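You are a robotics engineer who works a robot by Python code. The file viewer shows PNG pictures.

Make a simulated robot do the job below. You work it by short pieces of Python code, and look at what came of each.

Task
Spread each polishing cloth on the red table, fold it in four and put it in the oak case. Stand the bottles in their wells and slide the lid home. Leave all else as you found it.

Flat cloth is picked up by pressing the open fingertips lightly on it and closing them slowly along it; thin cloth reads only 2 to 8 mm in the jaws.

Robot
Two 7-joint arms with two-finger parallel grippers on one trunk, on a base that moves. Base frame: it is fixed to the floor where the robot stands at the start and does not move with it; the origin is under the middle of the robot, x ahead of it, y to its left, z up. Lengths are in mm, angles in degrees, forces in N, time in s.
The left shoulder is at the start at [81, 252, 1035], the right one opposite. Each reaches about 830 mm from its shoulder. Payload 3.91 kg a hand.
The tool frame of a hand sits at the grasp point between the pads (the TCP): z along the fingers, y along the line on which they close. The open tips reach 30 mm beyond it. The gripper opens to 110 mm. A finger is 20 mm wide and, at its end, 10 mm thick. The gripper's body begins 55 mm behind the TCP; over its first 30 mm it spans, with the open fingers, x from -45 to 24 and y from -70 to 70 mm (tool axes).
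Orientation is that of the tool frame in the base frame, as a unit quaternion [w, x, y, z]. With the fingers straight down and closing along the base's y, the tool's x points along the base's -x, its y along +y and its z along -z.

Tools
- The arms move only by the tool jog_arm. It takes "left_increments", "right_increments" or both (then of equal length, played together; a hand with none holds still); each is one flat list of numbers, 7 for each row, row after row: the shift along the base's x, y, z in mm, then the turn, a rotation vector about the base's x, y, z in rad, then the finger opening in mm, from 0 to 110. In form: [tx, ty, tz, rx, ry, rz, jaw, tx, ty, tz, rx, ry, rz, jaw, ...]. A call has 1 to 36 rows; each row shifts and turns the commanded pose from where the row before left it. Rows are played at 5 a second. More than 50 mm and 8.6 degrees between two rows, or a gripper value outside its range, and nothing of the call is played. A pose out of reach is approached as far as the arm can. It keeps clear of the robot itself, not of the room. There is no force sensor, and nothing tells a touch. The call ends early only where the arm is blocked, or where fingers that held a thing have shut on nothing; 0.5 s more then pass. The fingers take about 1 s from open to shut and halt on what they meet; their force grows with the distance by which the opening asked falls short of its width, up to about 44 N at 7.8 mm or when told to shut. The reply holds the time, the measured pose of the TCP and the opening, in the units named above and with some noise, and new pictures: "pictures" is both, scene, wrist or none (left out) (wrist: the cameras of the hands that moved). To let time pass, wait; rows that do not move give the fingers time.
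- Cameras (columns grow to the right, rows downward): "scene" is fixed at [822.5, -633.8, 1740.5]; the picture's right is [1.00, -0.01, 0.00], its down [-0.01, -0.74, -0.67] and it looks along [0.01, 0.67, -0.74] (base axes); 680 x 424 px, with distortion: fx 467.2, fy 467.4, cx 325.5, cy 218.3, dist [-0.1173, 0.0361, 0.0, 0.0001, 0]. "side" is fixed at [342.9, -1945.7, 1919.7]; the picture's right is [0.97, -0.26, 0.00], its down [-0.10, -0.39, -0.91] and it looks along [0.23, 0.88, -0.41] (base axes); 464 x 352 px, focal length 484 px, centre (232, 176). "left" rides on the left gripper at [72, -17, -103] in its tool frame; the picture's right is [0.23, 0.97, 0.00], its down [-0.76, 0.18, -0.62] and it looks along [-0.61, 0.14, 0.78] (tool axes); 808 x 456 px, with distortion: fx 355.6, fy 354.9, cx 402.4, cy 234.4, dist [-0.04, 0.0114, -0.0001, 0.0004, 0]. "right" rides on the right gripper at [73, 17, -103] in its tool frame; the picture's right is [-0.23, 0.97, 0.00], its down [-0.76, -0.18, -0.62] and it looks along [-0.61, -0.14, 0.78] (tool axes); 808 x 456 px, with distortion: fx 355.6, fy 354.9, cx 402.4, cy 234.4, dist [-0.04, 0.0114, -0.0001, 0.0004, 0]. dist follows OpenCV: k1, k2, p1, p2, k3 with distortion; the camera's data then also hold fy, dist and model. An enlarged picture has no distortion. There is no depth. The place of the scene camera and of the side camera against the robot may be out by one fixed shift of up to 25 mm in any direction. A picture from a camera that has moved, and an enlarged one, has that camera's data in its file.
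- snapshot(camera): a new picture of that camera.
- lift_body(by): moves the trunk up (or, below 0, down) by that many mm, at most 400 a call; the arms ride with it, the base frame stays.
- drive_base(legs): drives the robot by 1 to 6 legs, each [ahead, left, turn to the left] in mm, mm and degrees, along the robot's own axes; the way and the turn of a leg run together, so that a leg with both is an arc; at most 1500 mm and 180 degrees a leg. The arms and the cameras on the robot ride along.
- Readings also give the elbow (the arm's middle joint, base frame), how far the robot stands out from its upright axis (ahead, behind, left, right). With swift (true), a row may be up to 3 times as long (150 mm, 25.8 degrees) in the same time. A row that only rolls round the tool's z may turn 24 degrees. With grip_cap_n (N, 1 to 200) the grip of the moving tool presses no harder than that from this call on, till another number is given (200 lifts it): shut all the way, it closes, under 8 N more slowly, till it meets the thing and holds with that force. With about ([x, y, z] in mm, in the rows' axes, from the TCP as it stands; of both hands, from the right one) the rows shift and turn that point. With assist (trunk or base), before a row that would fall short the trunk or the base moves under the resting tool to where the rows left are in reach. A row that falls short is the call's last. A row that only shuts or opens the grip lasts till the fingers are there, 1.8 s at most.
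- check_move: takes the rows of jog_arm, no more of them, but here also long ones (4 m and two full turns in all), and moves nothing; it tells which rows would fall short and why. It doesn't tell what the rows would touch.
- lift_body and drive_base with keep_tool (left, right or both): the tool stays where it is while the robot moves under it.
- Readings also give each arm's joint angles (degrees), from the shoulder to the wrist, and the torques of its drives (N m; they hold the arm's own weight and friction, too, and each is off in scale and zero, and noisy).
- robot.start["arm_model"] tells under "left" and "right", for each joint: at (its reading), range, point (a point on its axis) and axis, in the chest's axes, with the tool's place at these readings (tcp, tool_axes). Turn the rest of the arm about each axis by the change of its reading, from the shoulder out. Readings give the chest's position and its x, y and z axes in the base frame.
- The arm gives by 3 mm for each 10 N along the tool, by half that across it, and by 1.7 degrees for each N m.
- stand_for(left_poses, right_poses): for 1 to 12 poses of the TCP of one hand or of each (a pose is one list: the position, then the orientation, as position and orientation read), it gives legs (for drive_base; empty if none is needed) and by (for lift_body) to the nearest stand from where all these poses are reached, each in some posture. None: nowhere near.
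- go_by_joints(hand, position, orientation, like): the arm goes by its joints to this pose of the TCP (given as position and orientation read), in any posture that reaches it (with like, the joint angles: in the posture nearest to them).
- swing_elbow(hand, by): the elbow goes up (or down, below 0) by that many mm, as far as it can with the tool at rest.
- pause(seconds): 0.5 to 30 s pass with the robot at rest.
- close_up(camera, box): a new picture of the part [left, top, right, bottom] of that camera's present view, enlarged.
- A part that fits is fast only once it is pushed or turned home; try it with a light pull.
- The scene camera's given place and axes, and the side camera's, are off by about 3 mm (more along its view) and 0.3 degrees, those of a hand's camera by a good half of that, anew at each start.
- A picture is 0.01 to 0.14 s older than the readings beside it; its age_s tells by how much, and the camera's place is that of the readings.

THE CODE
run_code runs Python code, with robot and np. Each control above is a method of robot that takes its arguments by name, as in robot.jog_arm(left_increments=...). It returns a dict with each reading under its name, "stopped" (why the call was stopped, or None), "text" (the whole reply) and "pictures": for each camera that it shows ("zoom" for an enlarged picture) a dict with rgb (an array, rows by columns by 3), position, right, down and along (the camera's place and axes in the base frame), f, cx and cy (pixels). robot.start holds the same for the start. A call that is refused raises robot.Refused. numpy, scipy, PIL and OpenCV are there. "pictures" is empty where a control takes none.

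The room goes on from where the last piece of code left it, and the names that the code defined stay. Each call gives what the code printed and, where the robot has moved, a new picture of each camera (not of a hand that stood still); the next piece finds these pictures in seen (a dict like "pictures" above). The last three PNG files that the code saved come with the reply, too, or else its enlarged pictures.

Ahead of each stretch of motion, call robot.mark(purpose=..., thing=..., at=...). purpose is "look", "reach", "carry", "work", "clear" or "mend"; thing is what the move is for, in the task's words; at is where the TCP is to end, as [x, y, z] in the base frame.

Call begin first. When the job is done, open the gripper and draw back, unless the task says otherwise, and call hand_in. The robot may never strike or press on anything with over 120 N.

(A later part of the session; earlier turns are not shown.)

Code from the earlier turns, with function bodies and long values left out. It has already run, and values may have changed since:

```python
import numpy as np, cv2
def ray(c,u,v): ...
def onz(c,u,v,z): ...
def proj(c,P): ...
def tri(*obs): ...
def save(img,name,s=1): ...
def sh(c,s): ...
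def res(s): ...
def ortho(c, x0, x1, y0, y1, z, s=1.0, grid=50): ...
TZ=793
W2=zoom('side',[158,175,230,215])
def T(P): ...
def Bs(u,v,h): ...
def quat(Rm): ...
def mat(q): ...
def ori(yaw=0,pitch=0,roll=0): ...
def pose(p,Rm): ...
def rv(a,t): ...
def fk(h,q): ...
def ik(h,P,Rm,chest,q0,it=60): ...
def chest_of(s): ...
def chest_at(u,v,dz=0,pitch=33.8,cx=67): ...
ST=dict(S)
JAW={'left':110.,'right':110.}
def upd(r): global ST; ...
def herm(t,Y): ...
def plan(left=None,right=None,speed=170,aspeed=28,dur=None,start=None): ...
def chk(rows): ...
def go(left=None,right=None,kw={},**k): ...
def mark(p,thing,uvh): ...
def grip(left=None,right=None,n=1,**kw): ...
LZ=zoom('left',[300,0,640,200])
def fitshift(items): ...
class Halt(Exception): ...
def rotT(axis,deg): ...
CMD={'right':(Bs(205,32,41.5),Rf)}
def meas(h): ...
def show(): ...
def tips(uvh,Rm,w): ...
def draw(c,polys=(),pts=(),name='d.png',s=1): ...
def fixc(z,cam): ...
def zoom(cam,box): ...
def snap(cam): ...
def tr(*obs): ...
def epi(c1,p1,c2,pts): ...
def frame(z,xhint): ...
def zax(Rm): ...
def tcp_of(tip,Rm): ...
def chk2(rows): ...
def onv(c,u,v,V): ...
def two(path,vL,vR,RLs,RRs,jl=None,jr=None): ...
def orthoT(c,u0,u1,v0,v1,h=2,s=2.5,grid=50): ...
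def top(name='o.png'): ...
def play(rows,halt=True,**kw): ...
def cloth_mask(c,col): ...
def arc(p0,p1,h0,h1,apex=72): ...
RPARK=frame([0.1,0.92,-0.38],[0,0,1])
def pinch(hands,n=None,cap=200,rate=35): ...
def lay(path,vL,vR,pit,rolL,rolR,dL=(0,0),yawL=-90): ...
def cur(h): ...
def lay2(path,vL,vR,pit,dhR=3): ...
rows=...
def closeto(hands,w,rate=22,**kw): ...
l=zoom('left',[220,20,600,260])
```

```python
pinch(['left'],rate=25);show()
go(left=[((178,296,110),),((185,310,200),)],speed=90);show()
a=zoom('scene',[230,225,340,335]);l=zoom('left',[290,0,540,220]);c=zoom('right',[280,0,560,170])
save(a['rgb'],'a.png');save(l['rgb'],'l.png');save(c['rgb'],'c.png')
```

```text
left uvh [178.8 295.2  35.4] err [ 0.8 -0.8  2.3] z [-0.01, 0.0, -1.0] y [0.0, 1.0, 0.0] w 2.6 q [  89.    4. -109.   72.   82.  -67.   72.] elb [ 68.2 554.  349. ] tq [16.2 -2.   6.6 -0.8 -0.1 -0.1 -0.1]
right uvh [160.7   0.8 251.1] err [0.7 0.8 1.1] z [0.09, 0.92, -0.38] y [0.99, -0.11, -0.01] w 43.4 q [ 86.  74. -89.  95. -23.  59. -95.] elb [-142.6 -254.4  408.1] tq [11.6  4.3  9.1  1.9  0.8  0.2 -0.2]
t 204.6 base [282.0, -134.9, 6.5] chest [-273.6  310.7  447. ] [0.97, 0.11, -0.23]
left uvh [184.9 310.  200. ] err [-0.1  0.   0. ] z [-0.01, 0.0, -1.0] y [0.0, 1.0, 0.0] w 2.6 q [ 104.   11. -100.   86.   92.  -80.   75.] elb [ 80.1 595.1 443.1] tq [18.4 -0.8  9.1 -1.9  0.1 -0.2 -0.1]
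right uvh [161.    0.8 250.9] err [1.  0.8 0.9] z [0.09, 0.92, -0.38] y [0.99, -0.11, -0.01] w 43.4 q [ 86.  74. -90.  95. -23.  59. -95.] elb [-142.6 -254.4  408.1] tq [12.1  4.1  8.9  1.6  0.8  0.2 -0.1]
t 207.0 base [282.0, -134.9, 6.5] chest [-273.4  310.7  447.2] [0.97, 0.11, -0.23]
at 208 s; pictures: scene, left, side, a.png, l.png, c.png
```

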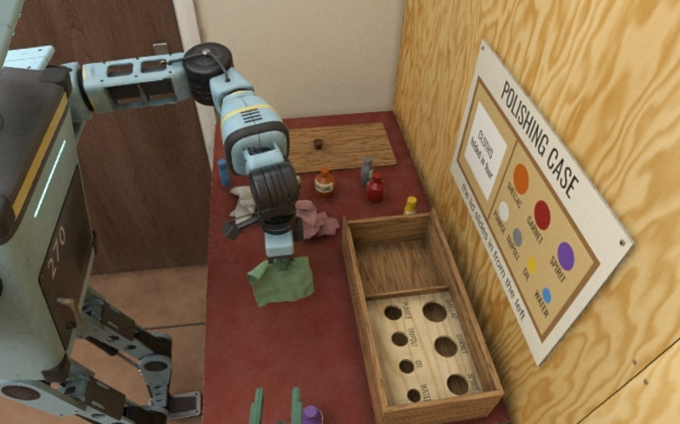

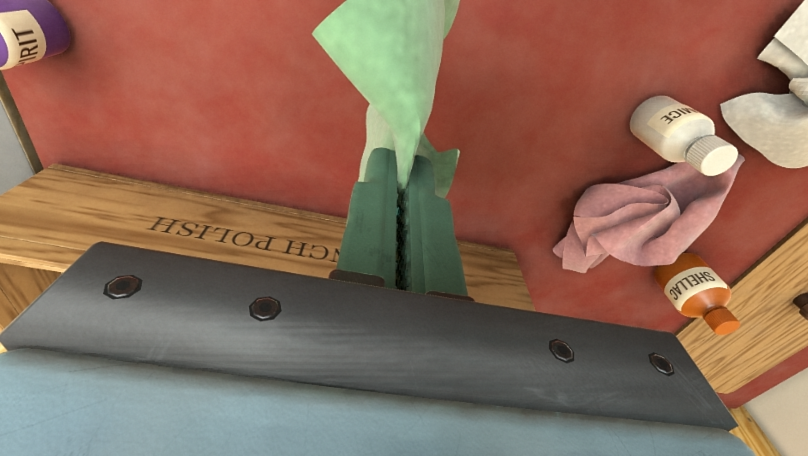

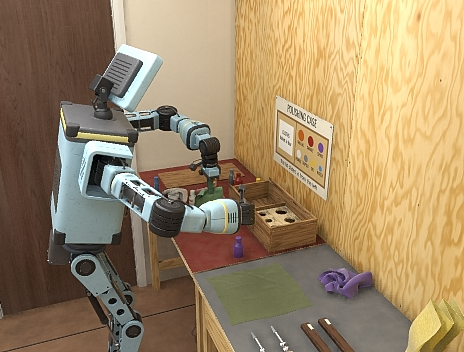

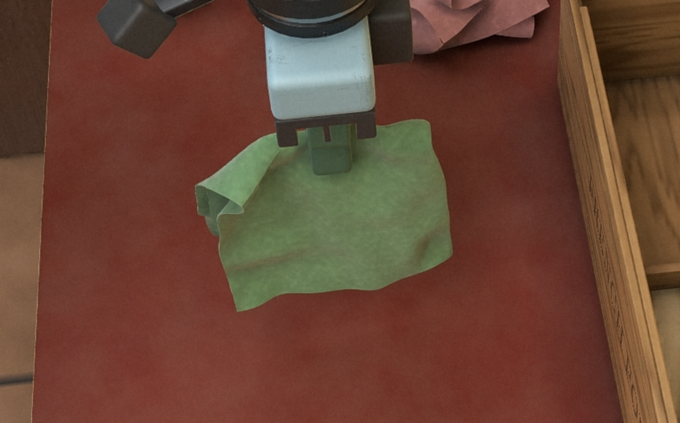

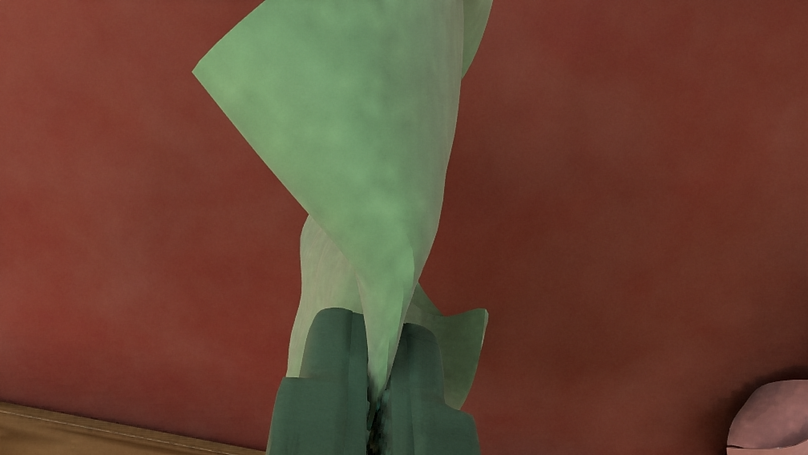

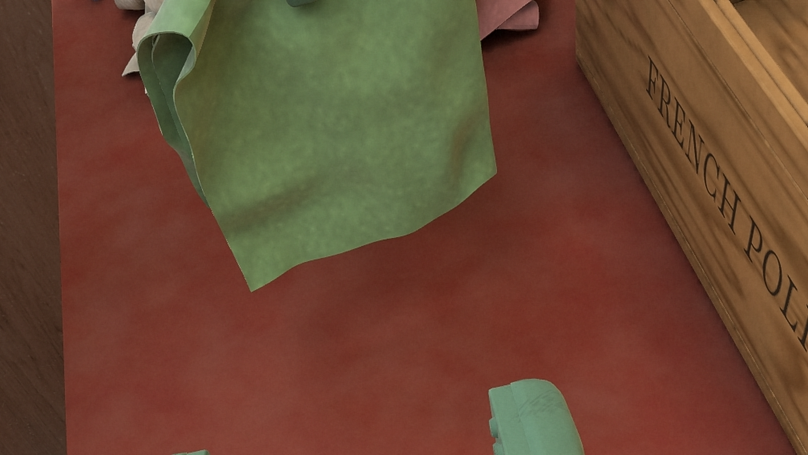

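```python
a=zoom('scene',[0,230,220,424]);b=zoom('side',[40,170,190,350])
save(np.hstack([a['rgb'],np.pad(b['rgb'],((0,71),(0,0),(0,0)))]),'a.png',1.3)
print(ST['stands out'])
for dz,pit,cx in[(190,13.3,8)]:
  for bu in(-140,-120,-100,-80):
    for bv in (310,250):
      print(bu,bv,[round(ik('left',Bs(*p),Rm_,chest_at(bu,bv,dz+4,pit,cx),ST['left_joint angles'])[1]) for p,Rm_ in[((447,430,270),ori()),((447,430,140),ori()),((447,325,60),ori()),((447,325,60),ori(roll=15))]])
```

```text
[510.0, 280.0, 350.0, 630.0]
-140 310 [0, 0, 0, 16]
-140 250 [0, 0, 0, 0]
-120 310 [0, 0, 0, 0]
-120 250 [0, 0, 0, 0]
-100 310 [0, 0, 0, 0]
-100 250 [0, 0, 0, 0]
-80 310 [0, 0, 0, 0]
-80 250 [0, 0, 0, 0]
at 208 s; pictures: a.png
```

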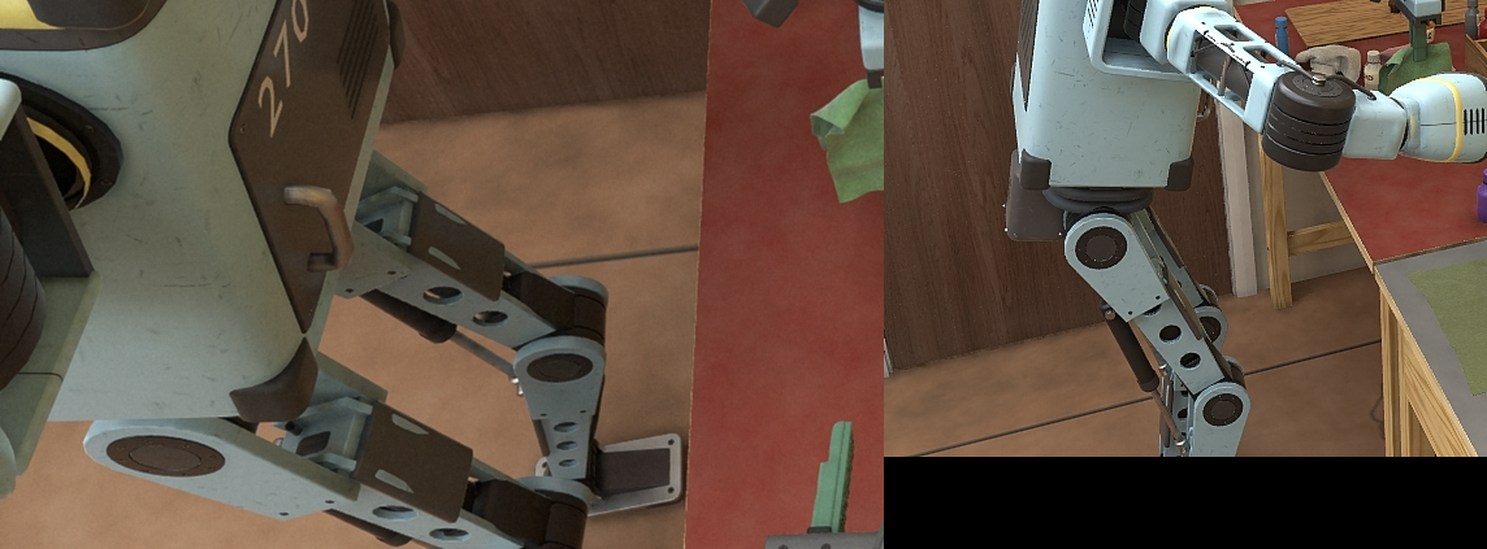

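```python
tr((a,305/1.3,410/1.3),(b,1188/1.3-680,188/1.3));tr((a,350/1.3,250/1.3),(b,1208/1.3-680,112/1.3));tr((a,165/1.3,455/1.3),(b,1100/1.3-680,246/1.3))
C1=zoom('scene',[335,205,465,305]);C3=zoom('side',[222,172,290,224])
save(C1['rgb'],'c1.png',1.6);save(C3['rgb'],'c3.png',2)
```

```text
[-241.9  151.5   99.9] [2.7, 2.7]
[-192.1  218.2  187.8] [1.8, 1.8]
[-379.4  169.9   17.6] [3.0, 3.0]
at 208 s; pictures: c1.png, c3.png
```

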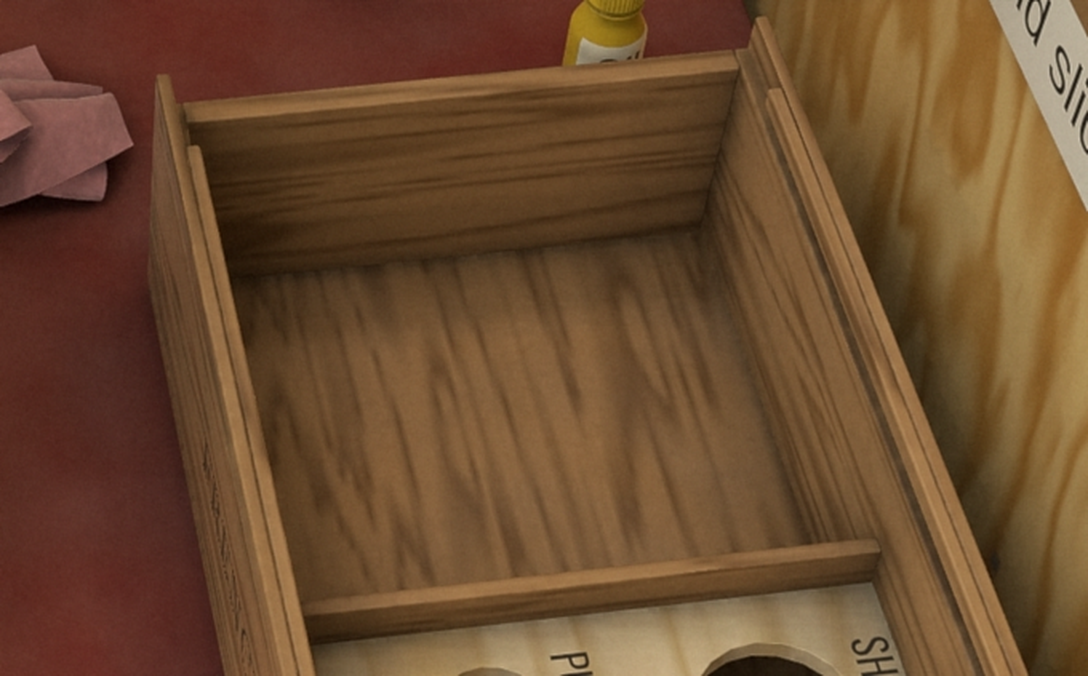

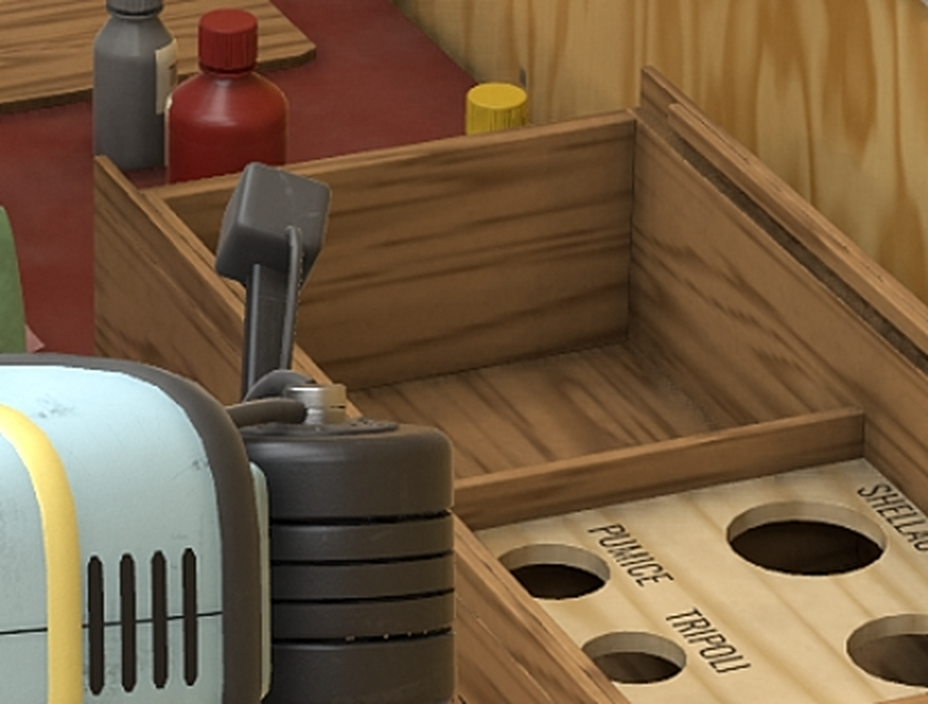

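```python
for n,p,q in[('floor far back',(700,228),(627,343)),('endwall top inner back',(738,66),(636,121)),('endwall top outer back',(735,52),(632,109)),('divider top back near',(881,550),(864,415)),('plate at divider back',(872,582),(864,459)),('back wall top far',(762,18),(648,67)),('front wall top far',(163,76),(100,157)),('lip start back',(773,90),(675,105))]:
    print(n,end=' ');tr((C1,p[0]/1.6,p[1]/1.6),(C3,q[0]/2,q[1]/2))
mark('carry','green polishing cloth',(445,325,60))
go(left=[((215,370,285),)],speed=130)
upd(robot.drive_base(legs=[[175,0,0]]));CMD.clear();show()
a=zoom('scene',[290,150,470,320]);save(a['rgb'],'a.png',1.3)
```

```text
floor far back [546.3 466.2  10.3] [0.8, 0.8]
endwall top inner back [546.  465.7 101.6] [0.2, 0.2]
endwall top outer back [545.7 469.4 105. ] [0.1, 0.1]
divider top back near [545.5 280.2  69.3] [0.9, 0.9]
plate at divider back [545.3 278.4  53.1] [0.8, 0.8]
back wall top far [553.1 471.3 119.9] [0.4, 0.4]
front wall top far [337.7 471.6 120.2] [0.9, 0.9]
lip start back [547.2 437.2 120. ] [0.2, 0.2]
left uvh [392.1 369.4 285.2] err  z [-0.0, 0.0, -1.0] y [0.0, 1.0, 0.0] w 2.6 q [112.  19. -96.  87.  98. -87.  67.] elb [246.8 640.3 485.9] tq [18.2  0.4  8.7 -1.8 -0.1 -0.1 -0. ]
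right uvh [338.4  -0.1 251. ] err  z [0.09, 0.92, -0.38] y [0.99, -0.1, -0.0] w 43.4 q [ 86.  74. -89.  95. -23.  59. -95.] elb [  35.5 -255.8  407.1] tq [12.4  3.9  9.   2.   0.7  0.1 -0.1]
t 211.5 base [461.3, -116.1, 6.5] chest [-95.7 309.5 446.5] [0.97, 0.11, -0.23]
at 212 s; pictures: scene, right, left, side, a.png
```

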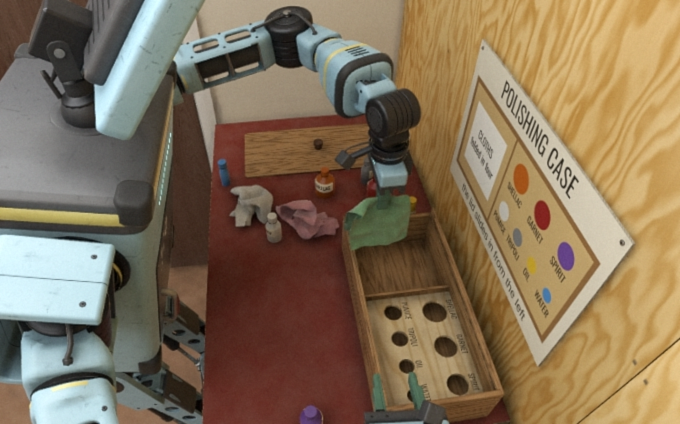

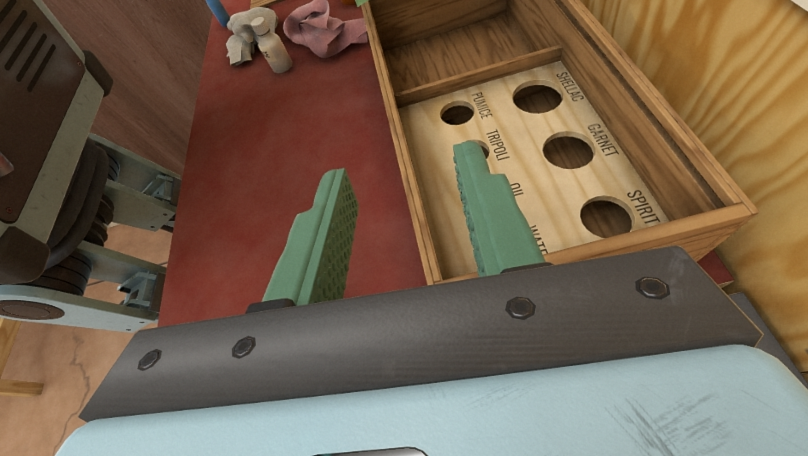

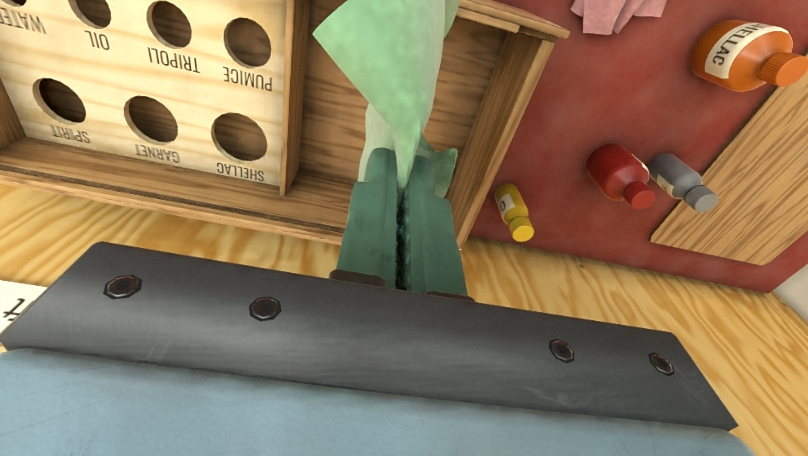

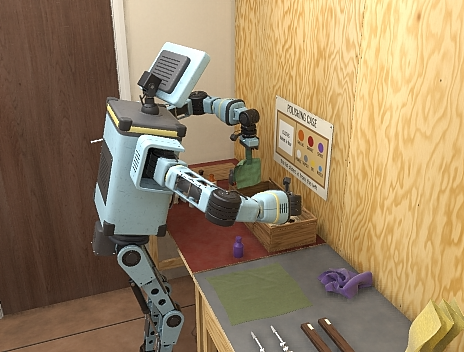

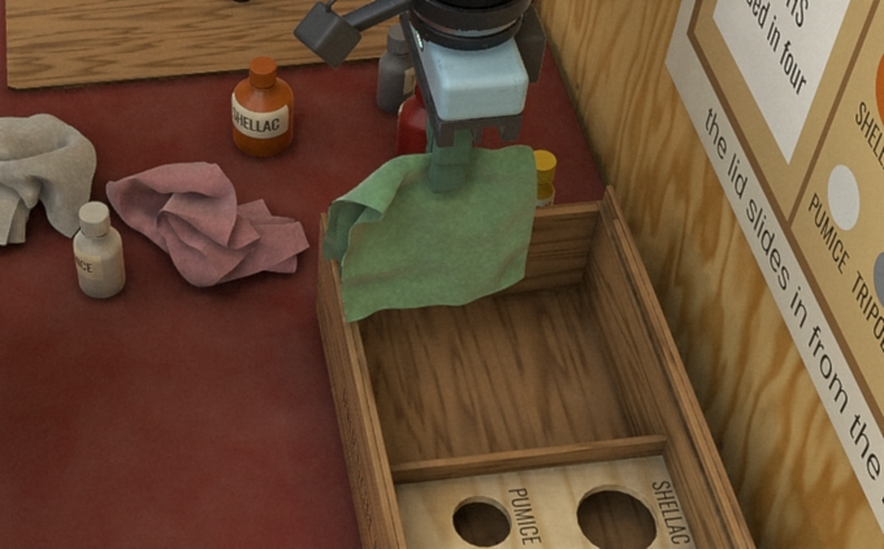

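```python
def tipw(tip,Rm,j=None): return (tcp_of(tip,Rm),Rm,j)
W=[tipw((448,425,235),ori()),tipw((450,428,122),ori()),tipw((450,408,92),ori(roll=5)),tipw((450,375,58),ori(roll=14)),tipw((450,346,27),ori(roll=20))]
rows=plan(left=W,speed=[110,110,70,80,60])
if chk2(rows):
    play(rows);show()
    a=zoom('scene',[335,190,480,320]);l=snap('left');save(a['rgb'],'a.png',1.3)
```

```text
19 every row is in reach
left uvh [450.7 335.7  55.1] err [ 0.7 -0.1 -0.1] z [0.0, 0.34, -0.94] y [-0.0, 0.94, 0.34] w 2.6 q [  87.  -14. -110.   29.   82.  -83.   48.] elb [225.8 451.4 343. ] tq [19.7 -2.2  4.1 -2.2 -0.3 -0.4 -0.1]
right uvh [339.3  -0.3 250.8] err  z [0.09, 0.92, -0.38] y [0.99, -0.1, -0.0] w 43.4 q [ 86.  74. -89.  95. -23.  59. -95.] elb [  35.5 -255.8  407.1] tq [11.6  3.9  8.8  1.4  0.9  0.2 -0.2]
t 216.0 base [461.4, -116.1, 6.5] chest [-95.1 309.4 446.7] [0.97, 0.11, -0.23]
at 216 s; pictures: scene, left, side, a.png
```

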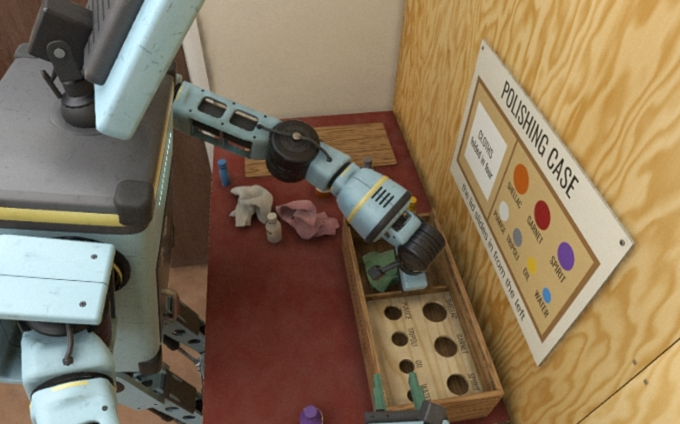

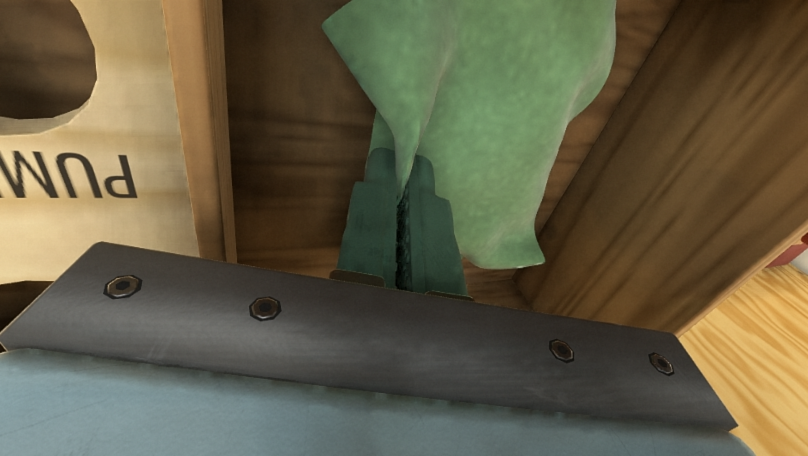

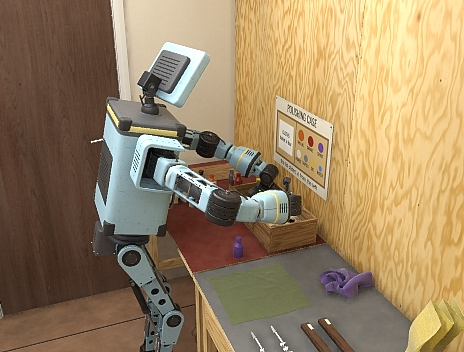

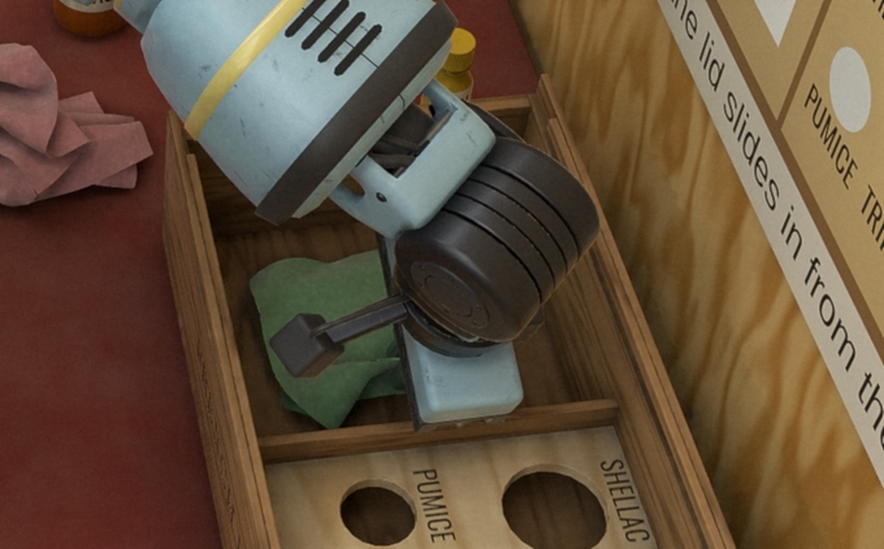

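```python
mark('clear','green polishing cloth',(400,480,240))
p=T(cur('left')[0])
rows=plan(left=[(p+[0,-3,4],None,44),(p+[0,-22,35],None,44),((440,350,175),ori(roll=5),44),((385,470,245),ori(roll=-8),44)],dur=[0.7,0.6,0.5,0.5])
if chk2(rows):
    play(rows);show()
    a=zoom('scene',[340,215,460,305]);l=snap('left');save(a['rgb'],'a.png',1.5);save(orthoT(a,330,560,260,480,h=15,s=3),'o.png')
```

```text
14 every row is in reach
left uvh [385.9 469.8 244.5] err [ 0.9 -0.2 -0.5] z [-0.0, -0.14, -0.99] y [0.0, 0.99, -0.14] w 43.7 q [106.  39. -95.  98.  96. -79.  59.] elb [203.8 745.3 451. ] tq [16.8 -1.1  9.4 -1.9  0.1 -0.1 -0.1]
right uvh [339.3  -0.1 250.6] err  z [0.09, 0.92, -0.38] y [0.99, -0.1, -0.0] w 43.4 q [ 86.  74. -89.  95. -23.  59. -95.] elb [  35.5 -255.8  407.1] tq [12.4  4.3  9.1  1.8  0.7  0.2 -0.1]
t 219.4 base [461.4, -116.1, 6.5] chest [-95.  309.6 446.4] [0.97, 0.11, -0.23]
at 219 s; pictures: scene, left, side, a.png, o.png
```

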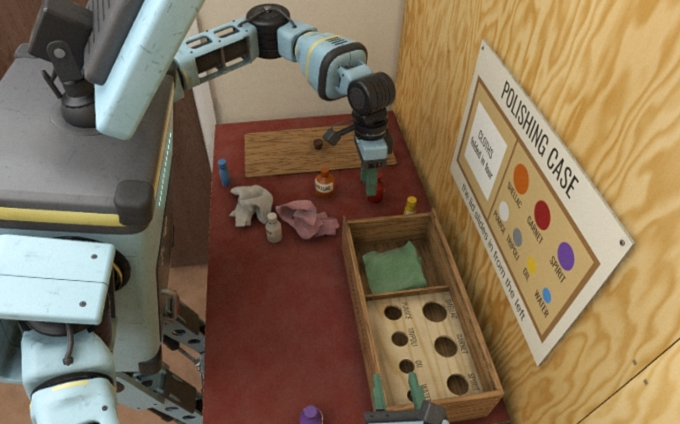

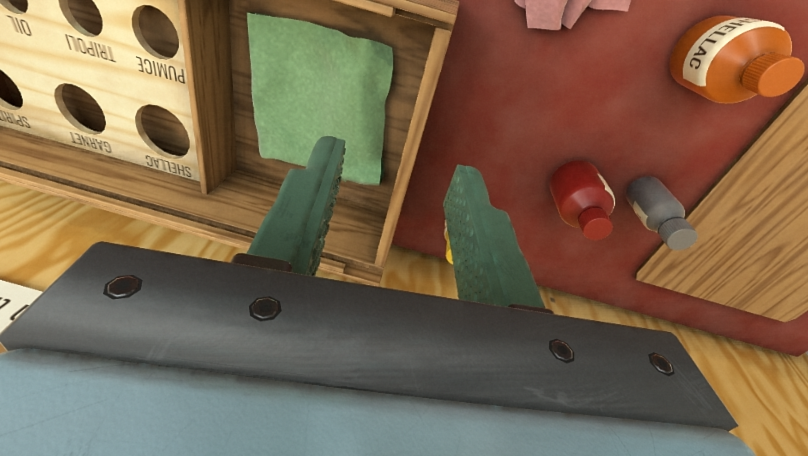

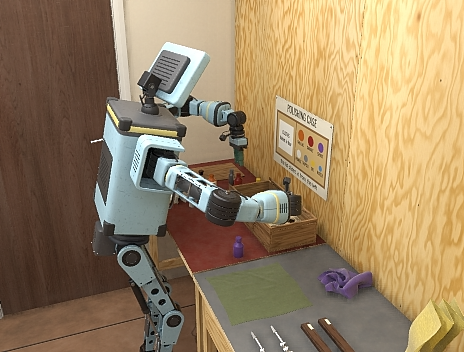

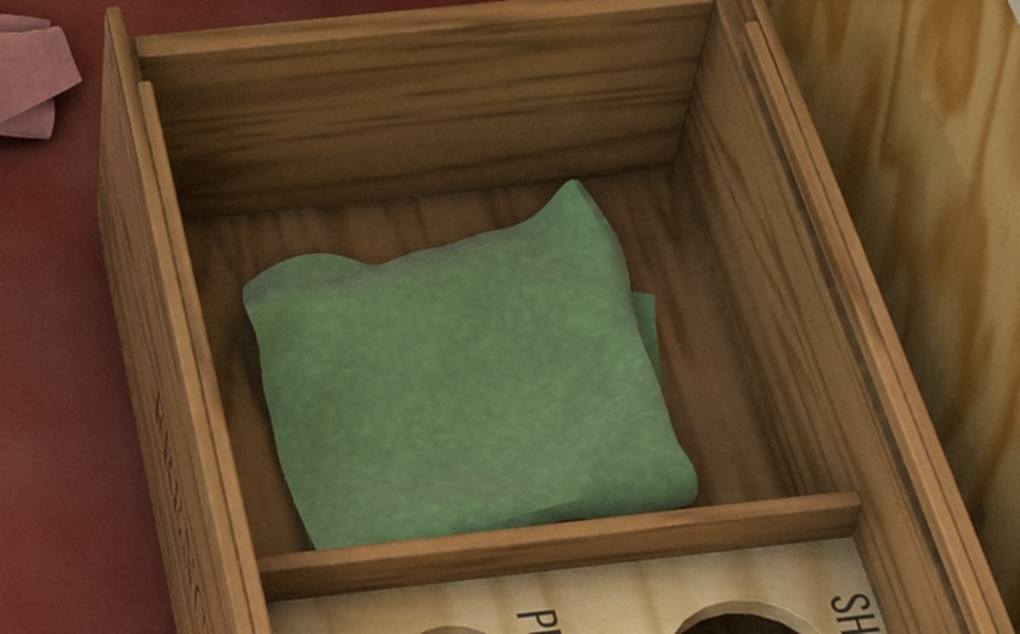

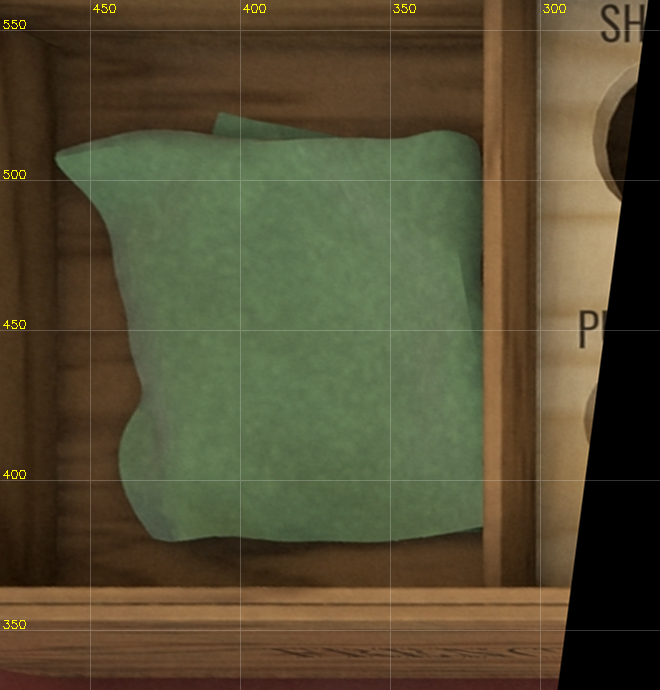

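```python
l=zoom('left',[230,0,430,200]);save(l['rgb'],'l.png',1.5)
b=zoom('side',[235,185,280,215]);save(b['rgb'],'b.png',1.5)
P1=zoom('scene',[268,190,348,248]);P2=zoom('side',[190,180,232,212])
save(np.hstack([cv2.resize(P1['rgb'],None,fx=1.3,fy=1.3),np.pad(cv2.resize(P2['rgb'],None,fx=1.5,fy=1.5),((0,22),(0,0),(0,0)))]),'p.png')
```

```text
at 219 s; pictures: l.png, b.png, p.png
```

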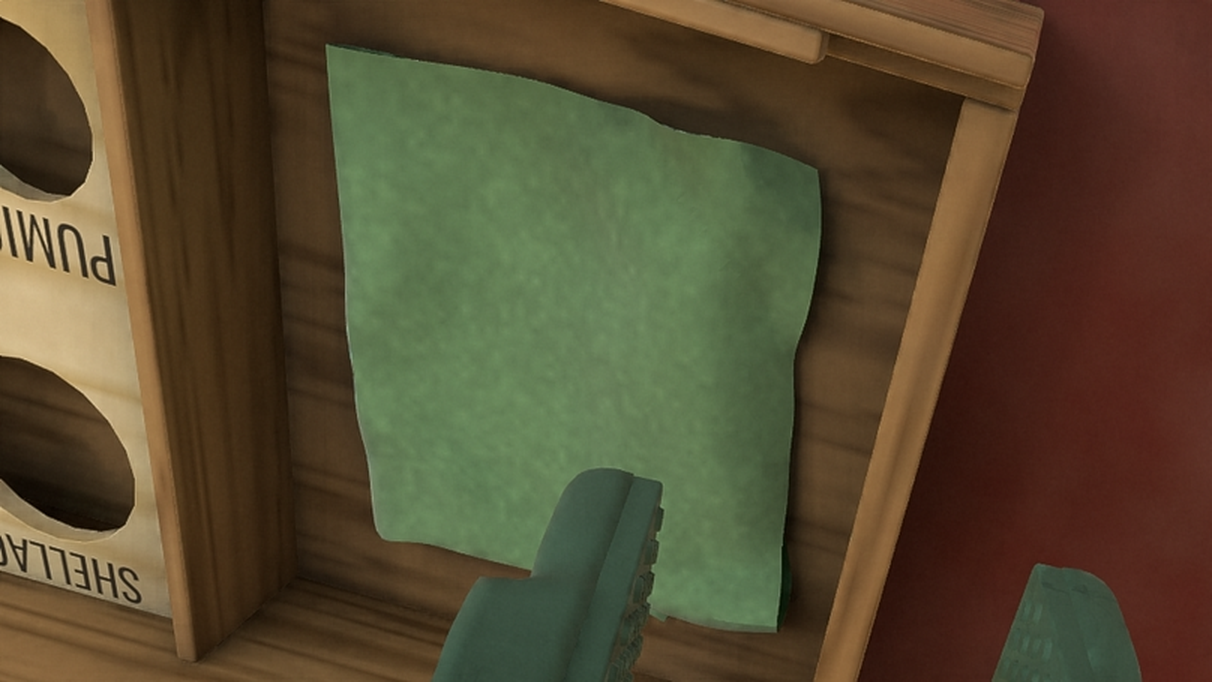

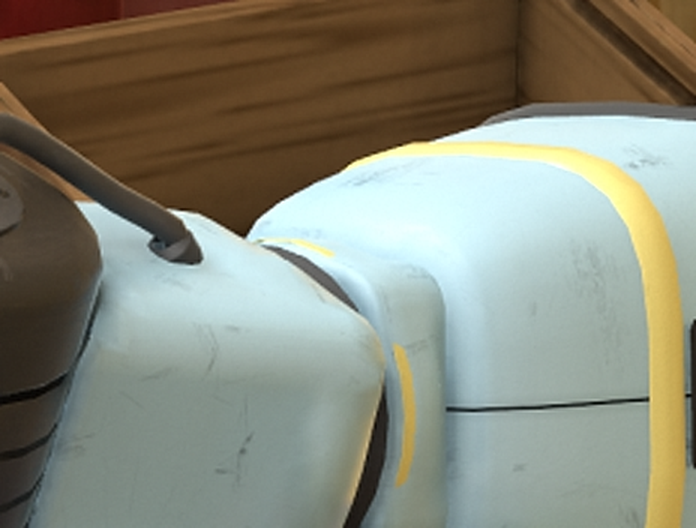

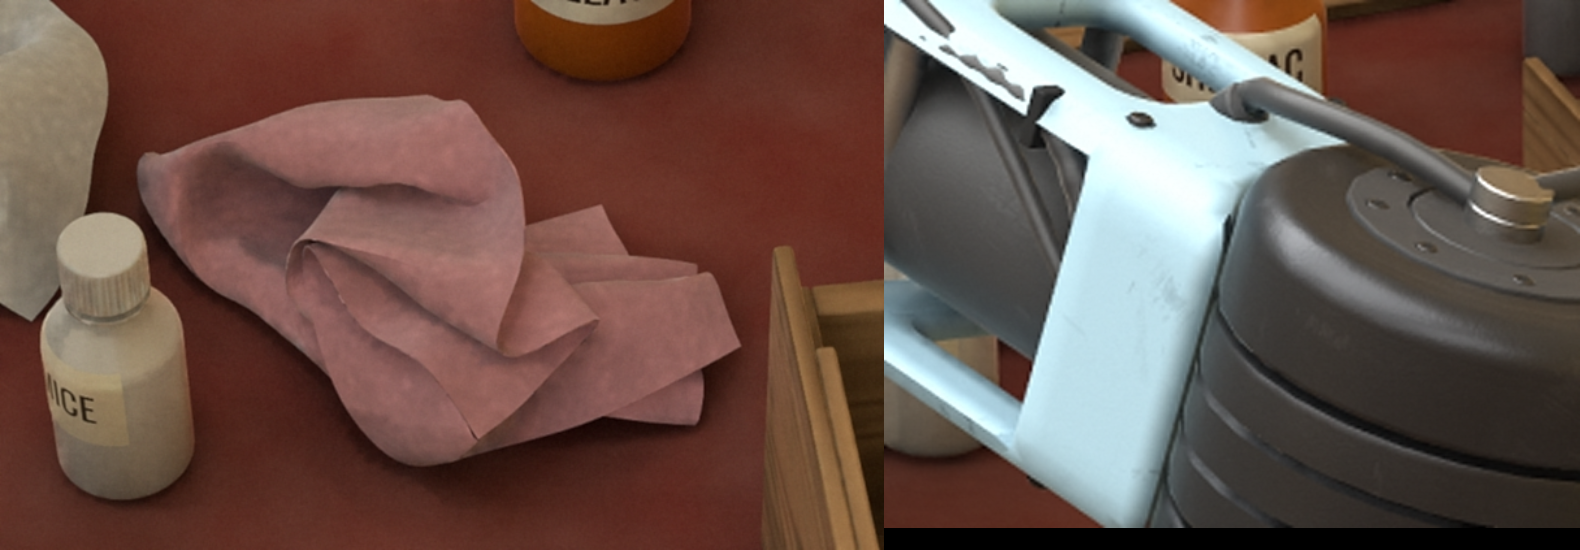

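```python
for n,p,q in[('far open corner',(778,631),(573,181)),('near open corner',(820,171),(244,293)),('closed corner',(382,538),(696,485)),('lower far corner',(664,620),(655,294))]:
    print(n,end=' ');tr((l,p[0]/1.5,p[1]/1.5),(a,q[0]/1.5,q[1]/1.5))
print(T(onz(l,327/1.5,45/1.5,TZ+20)),T(onz(l,797/1.5,360/1.5,TZ+20)),T(onz(l,346/1.5,290/1.5,TZ+20)))
```

```text
far open corner [500.5 444.7  34.8] [0.5, 0.5]
near open corner [379.4 427.5  12.9] [1.8, 1.8]
closed corner [509.7 317.7  29.9] [0.8, 0.8]
lower far corner [521.5 406.   14.9] [1.9, 1.9]
[380.  300.8  20. ] [423.6 432.2  20. ] [439.5 303.7  20. ]
at 219 s; pictures: none, as the robot has not moved
```

```python
a=zoom('scene',[398,236,440,275]);l1=zoom('left',[340,150,400,200]);l2=zoom('left',[335,20,405,110])
def enh(im,g=2.0): 
    x=im.astype(float);m=x.mean((0,1));return np.clip((x-m)*g+m*1.3,0,255)
save(enh(a['rgb']),'a.png',1.3);save(enh(l1['rgb']),'l1.png');save(enh(l2['rgb']),'l2.png')
```

```text
at 219 s; pictures: a.png, l1.png, l2.png
```

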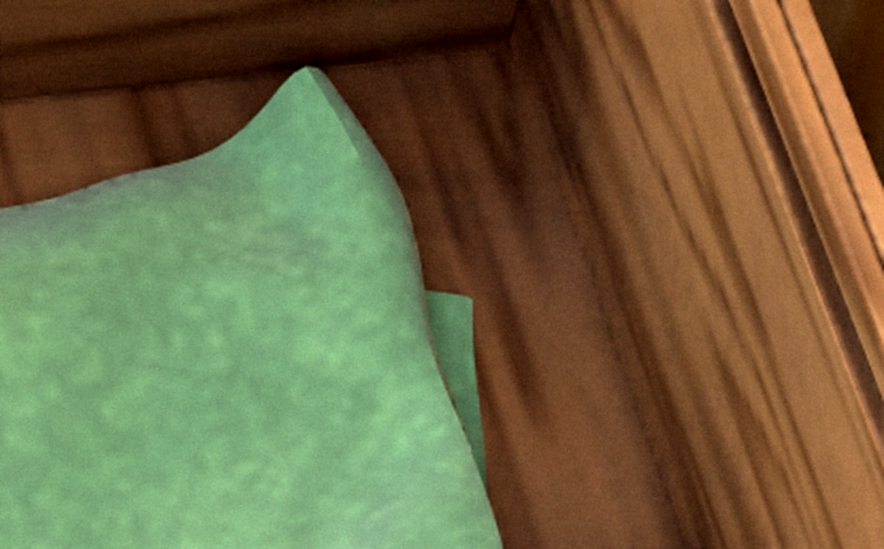

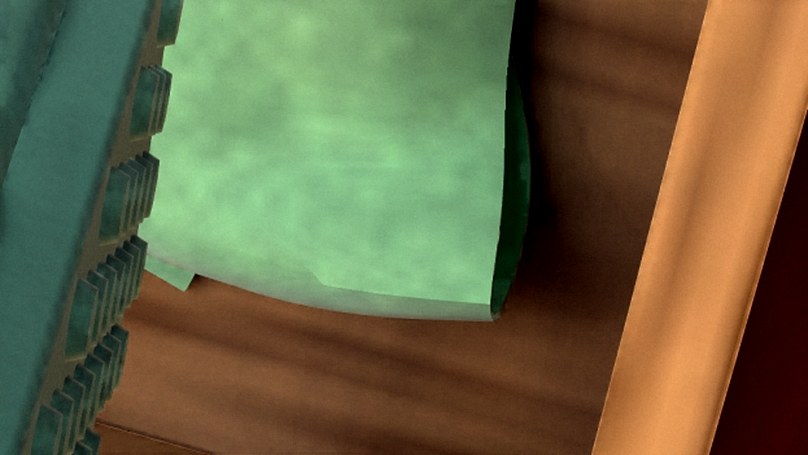

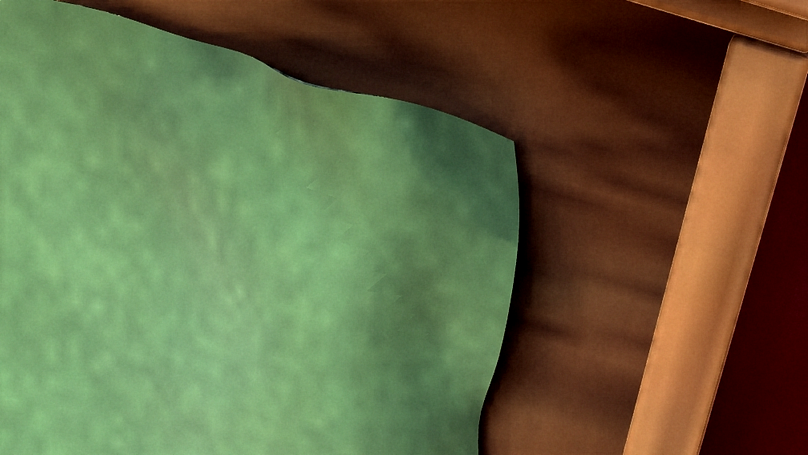

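```python
w2=W2
for n,p,q in[('flat corner',(602,206),None),('strip a',(740,347),(863,385)),('strip b',(710,273),(835,348)),('fold end',(697,424),(846,436)),('V',(476,440),(712,420)),('edgefold',(598,320),(772,350))]:
    print(n,end=' ')
    if q: tr((P1,p[0]/1.3,p[1]/1.3),(w2,q[0]/2,q[1]/2))
    else: print(T(onz(P1,p[0]/1.3,p[1]/1.3,TZ+1)))
l=zoom('left',[490,0,660,60]);save(l['rgb'],'l.png')
save(orthoT(P1,160,350,480,700,h=2,s=4),'o.png');save(orthoT(LZ,160,350,480,700,h=5,s=4),'o2.png')
```

```text
flat corner [310.2 600.8   1. ]
strip a [337.7 528.8  18.4] [1.0, 1.0]
strip b [333.  549.2  26.2] [0.2, 0.2]
fold end [324.1 513.    6.4] [0.7, 0.7]
V [262.  491.4  35.2] [0.8, 0.8]
edgefold [297.7 521.   44.3] [1.2, 1.2]
at 219 s; pictures: l.png, o.png, o2.png
```

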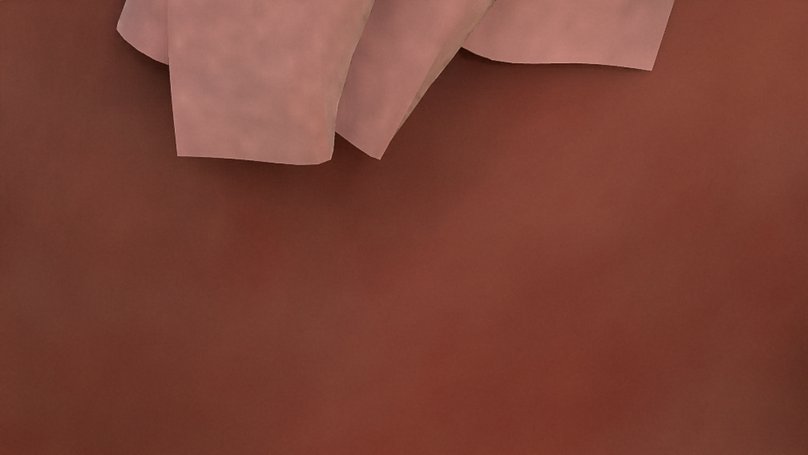

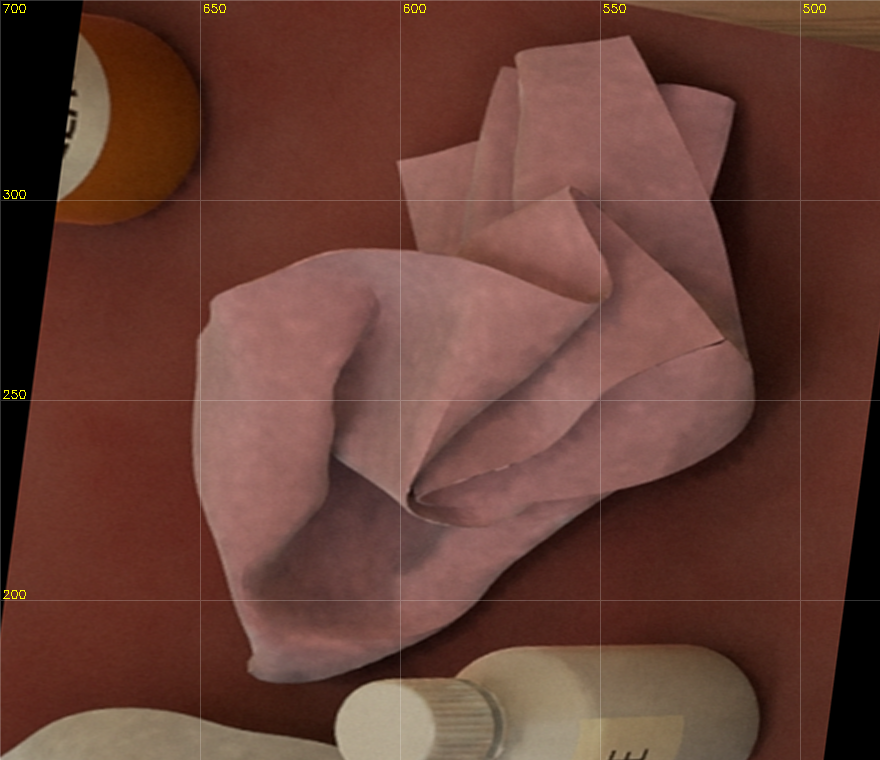

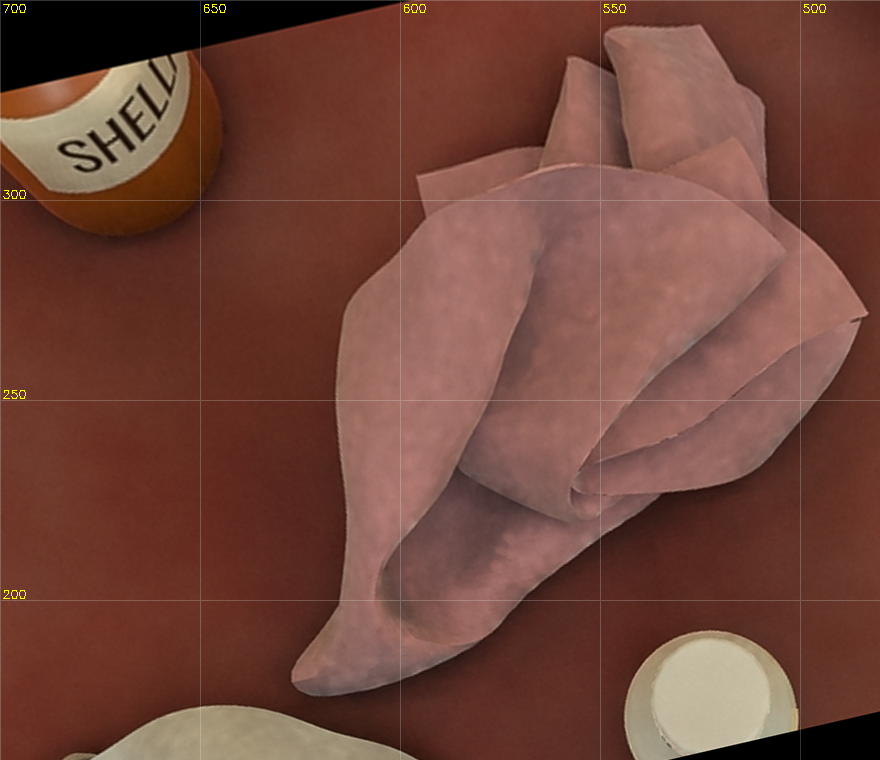

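```python
mark('reach','pink polishing cloth',(297,582,33))
upd(robot.drive_base(legs=[[-177,0,0]]));CMD.clear()
Rp=ori(yaw=11)
rows=plan(left=[((298,581,95),Rp,14)])
if chk2(rows):
    play(rows);show()
    l=zoom('left',[280,20,560,230]);draw(l,tips((298,581,35),Rp,14),name='d1.png');save(orthoT(l,230,350,510,650,h=5,s=5),'o.png')
```

```text
7 every row is in reach
left uvh [297.4 581.1  94.8] err [-0.6  0.1 -0.2] z [-0.0, 0.0, -1.0] y [-0.19, 0.98, 0.0] w 13.8 q [  93.   33. -100.   65.   88.  -72.   45.] elb [ 38.3 715.7 382. ] tq [19.8  1.   7.4 -1.2 -0.1 -0.2 -0. ]
right uvh [161.6   0.8 251.2] err  z [0.1, 0.92, -0.38] y [0.99, -0.11, -0.0] w 43.4 q [ 86.  74. -89.  95. -23.  59. -95.] elb [-142.6 -254.3  407.1] tq [11.2  3.4  8.6  1.5  0.8  0.2 -0.2]
t 223.2 base [286.5, -138.9, 6.5] chest [-272.7  310.1  446.7] [0.97, 0.11, -0.23]
at 223 s; pictures: scene, right, left, side, d1.png, o.png
```

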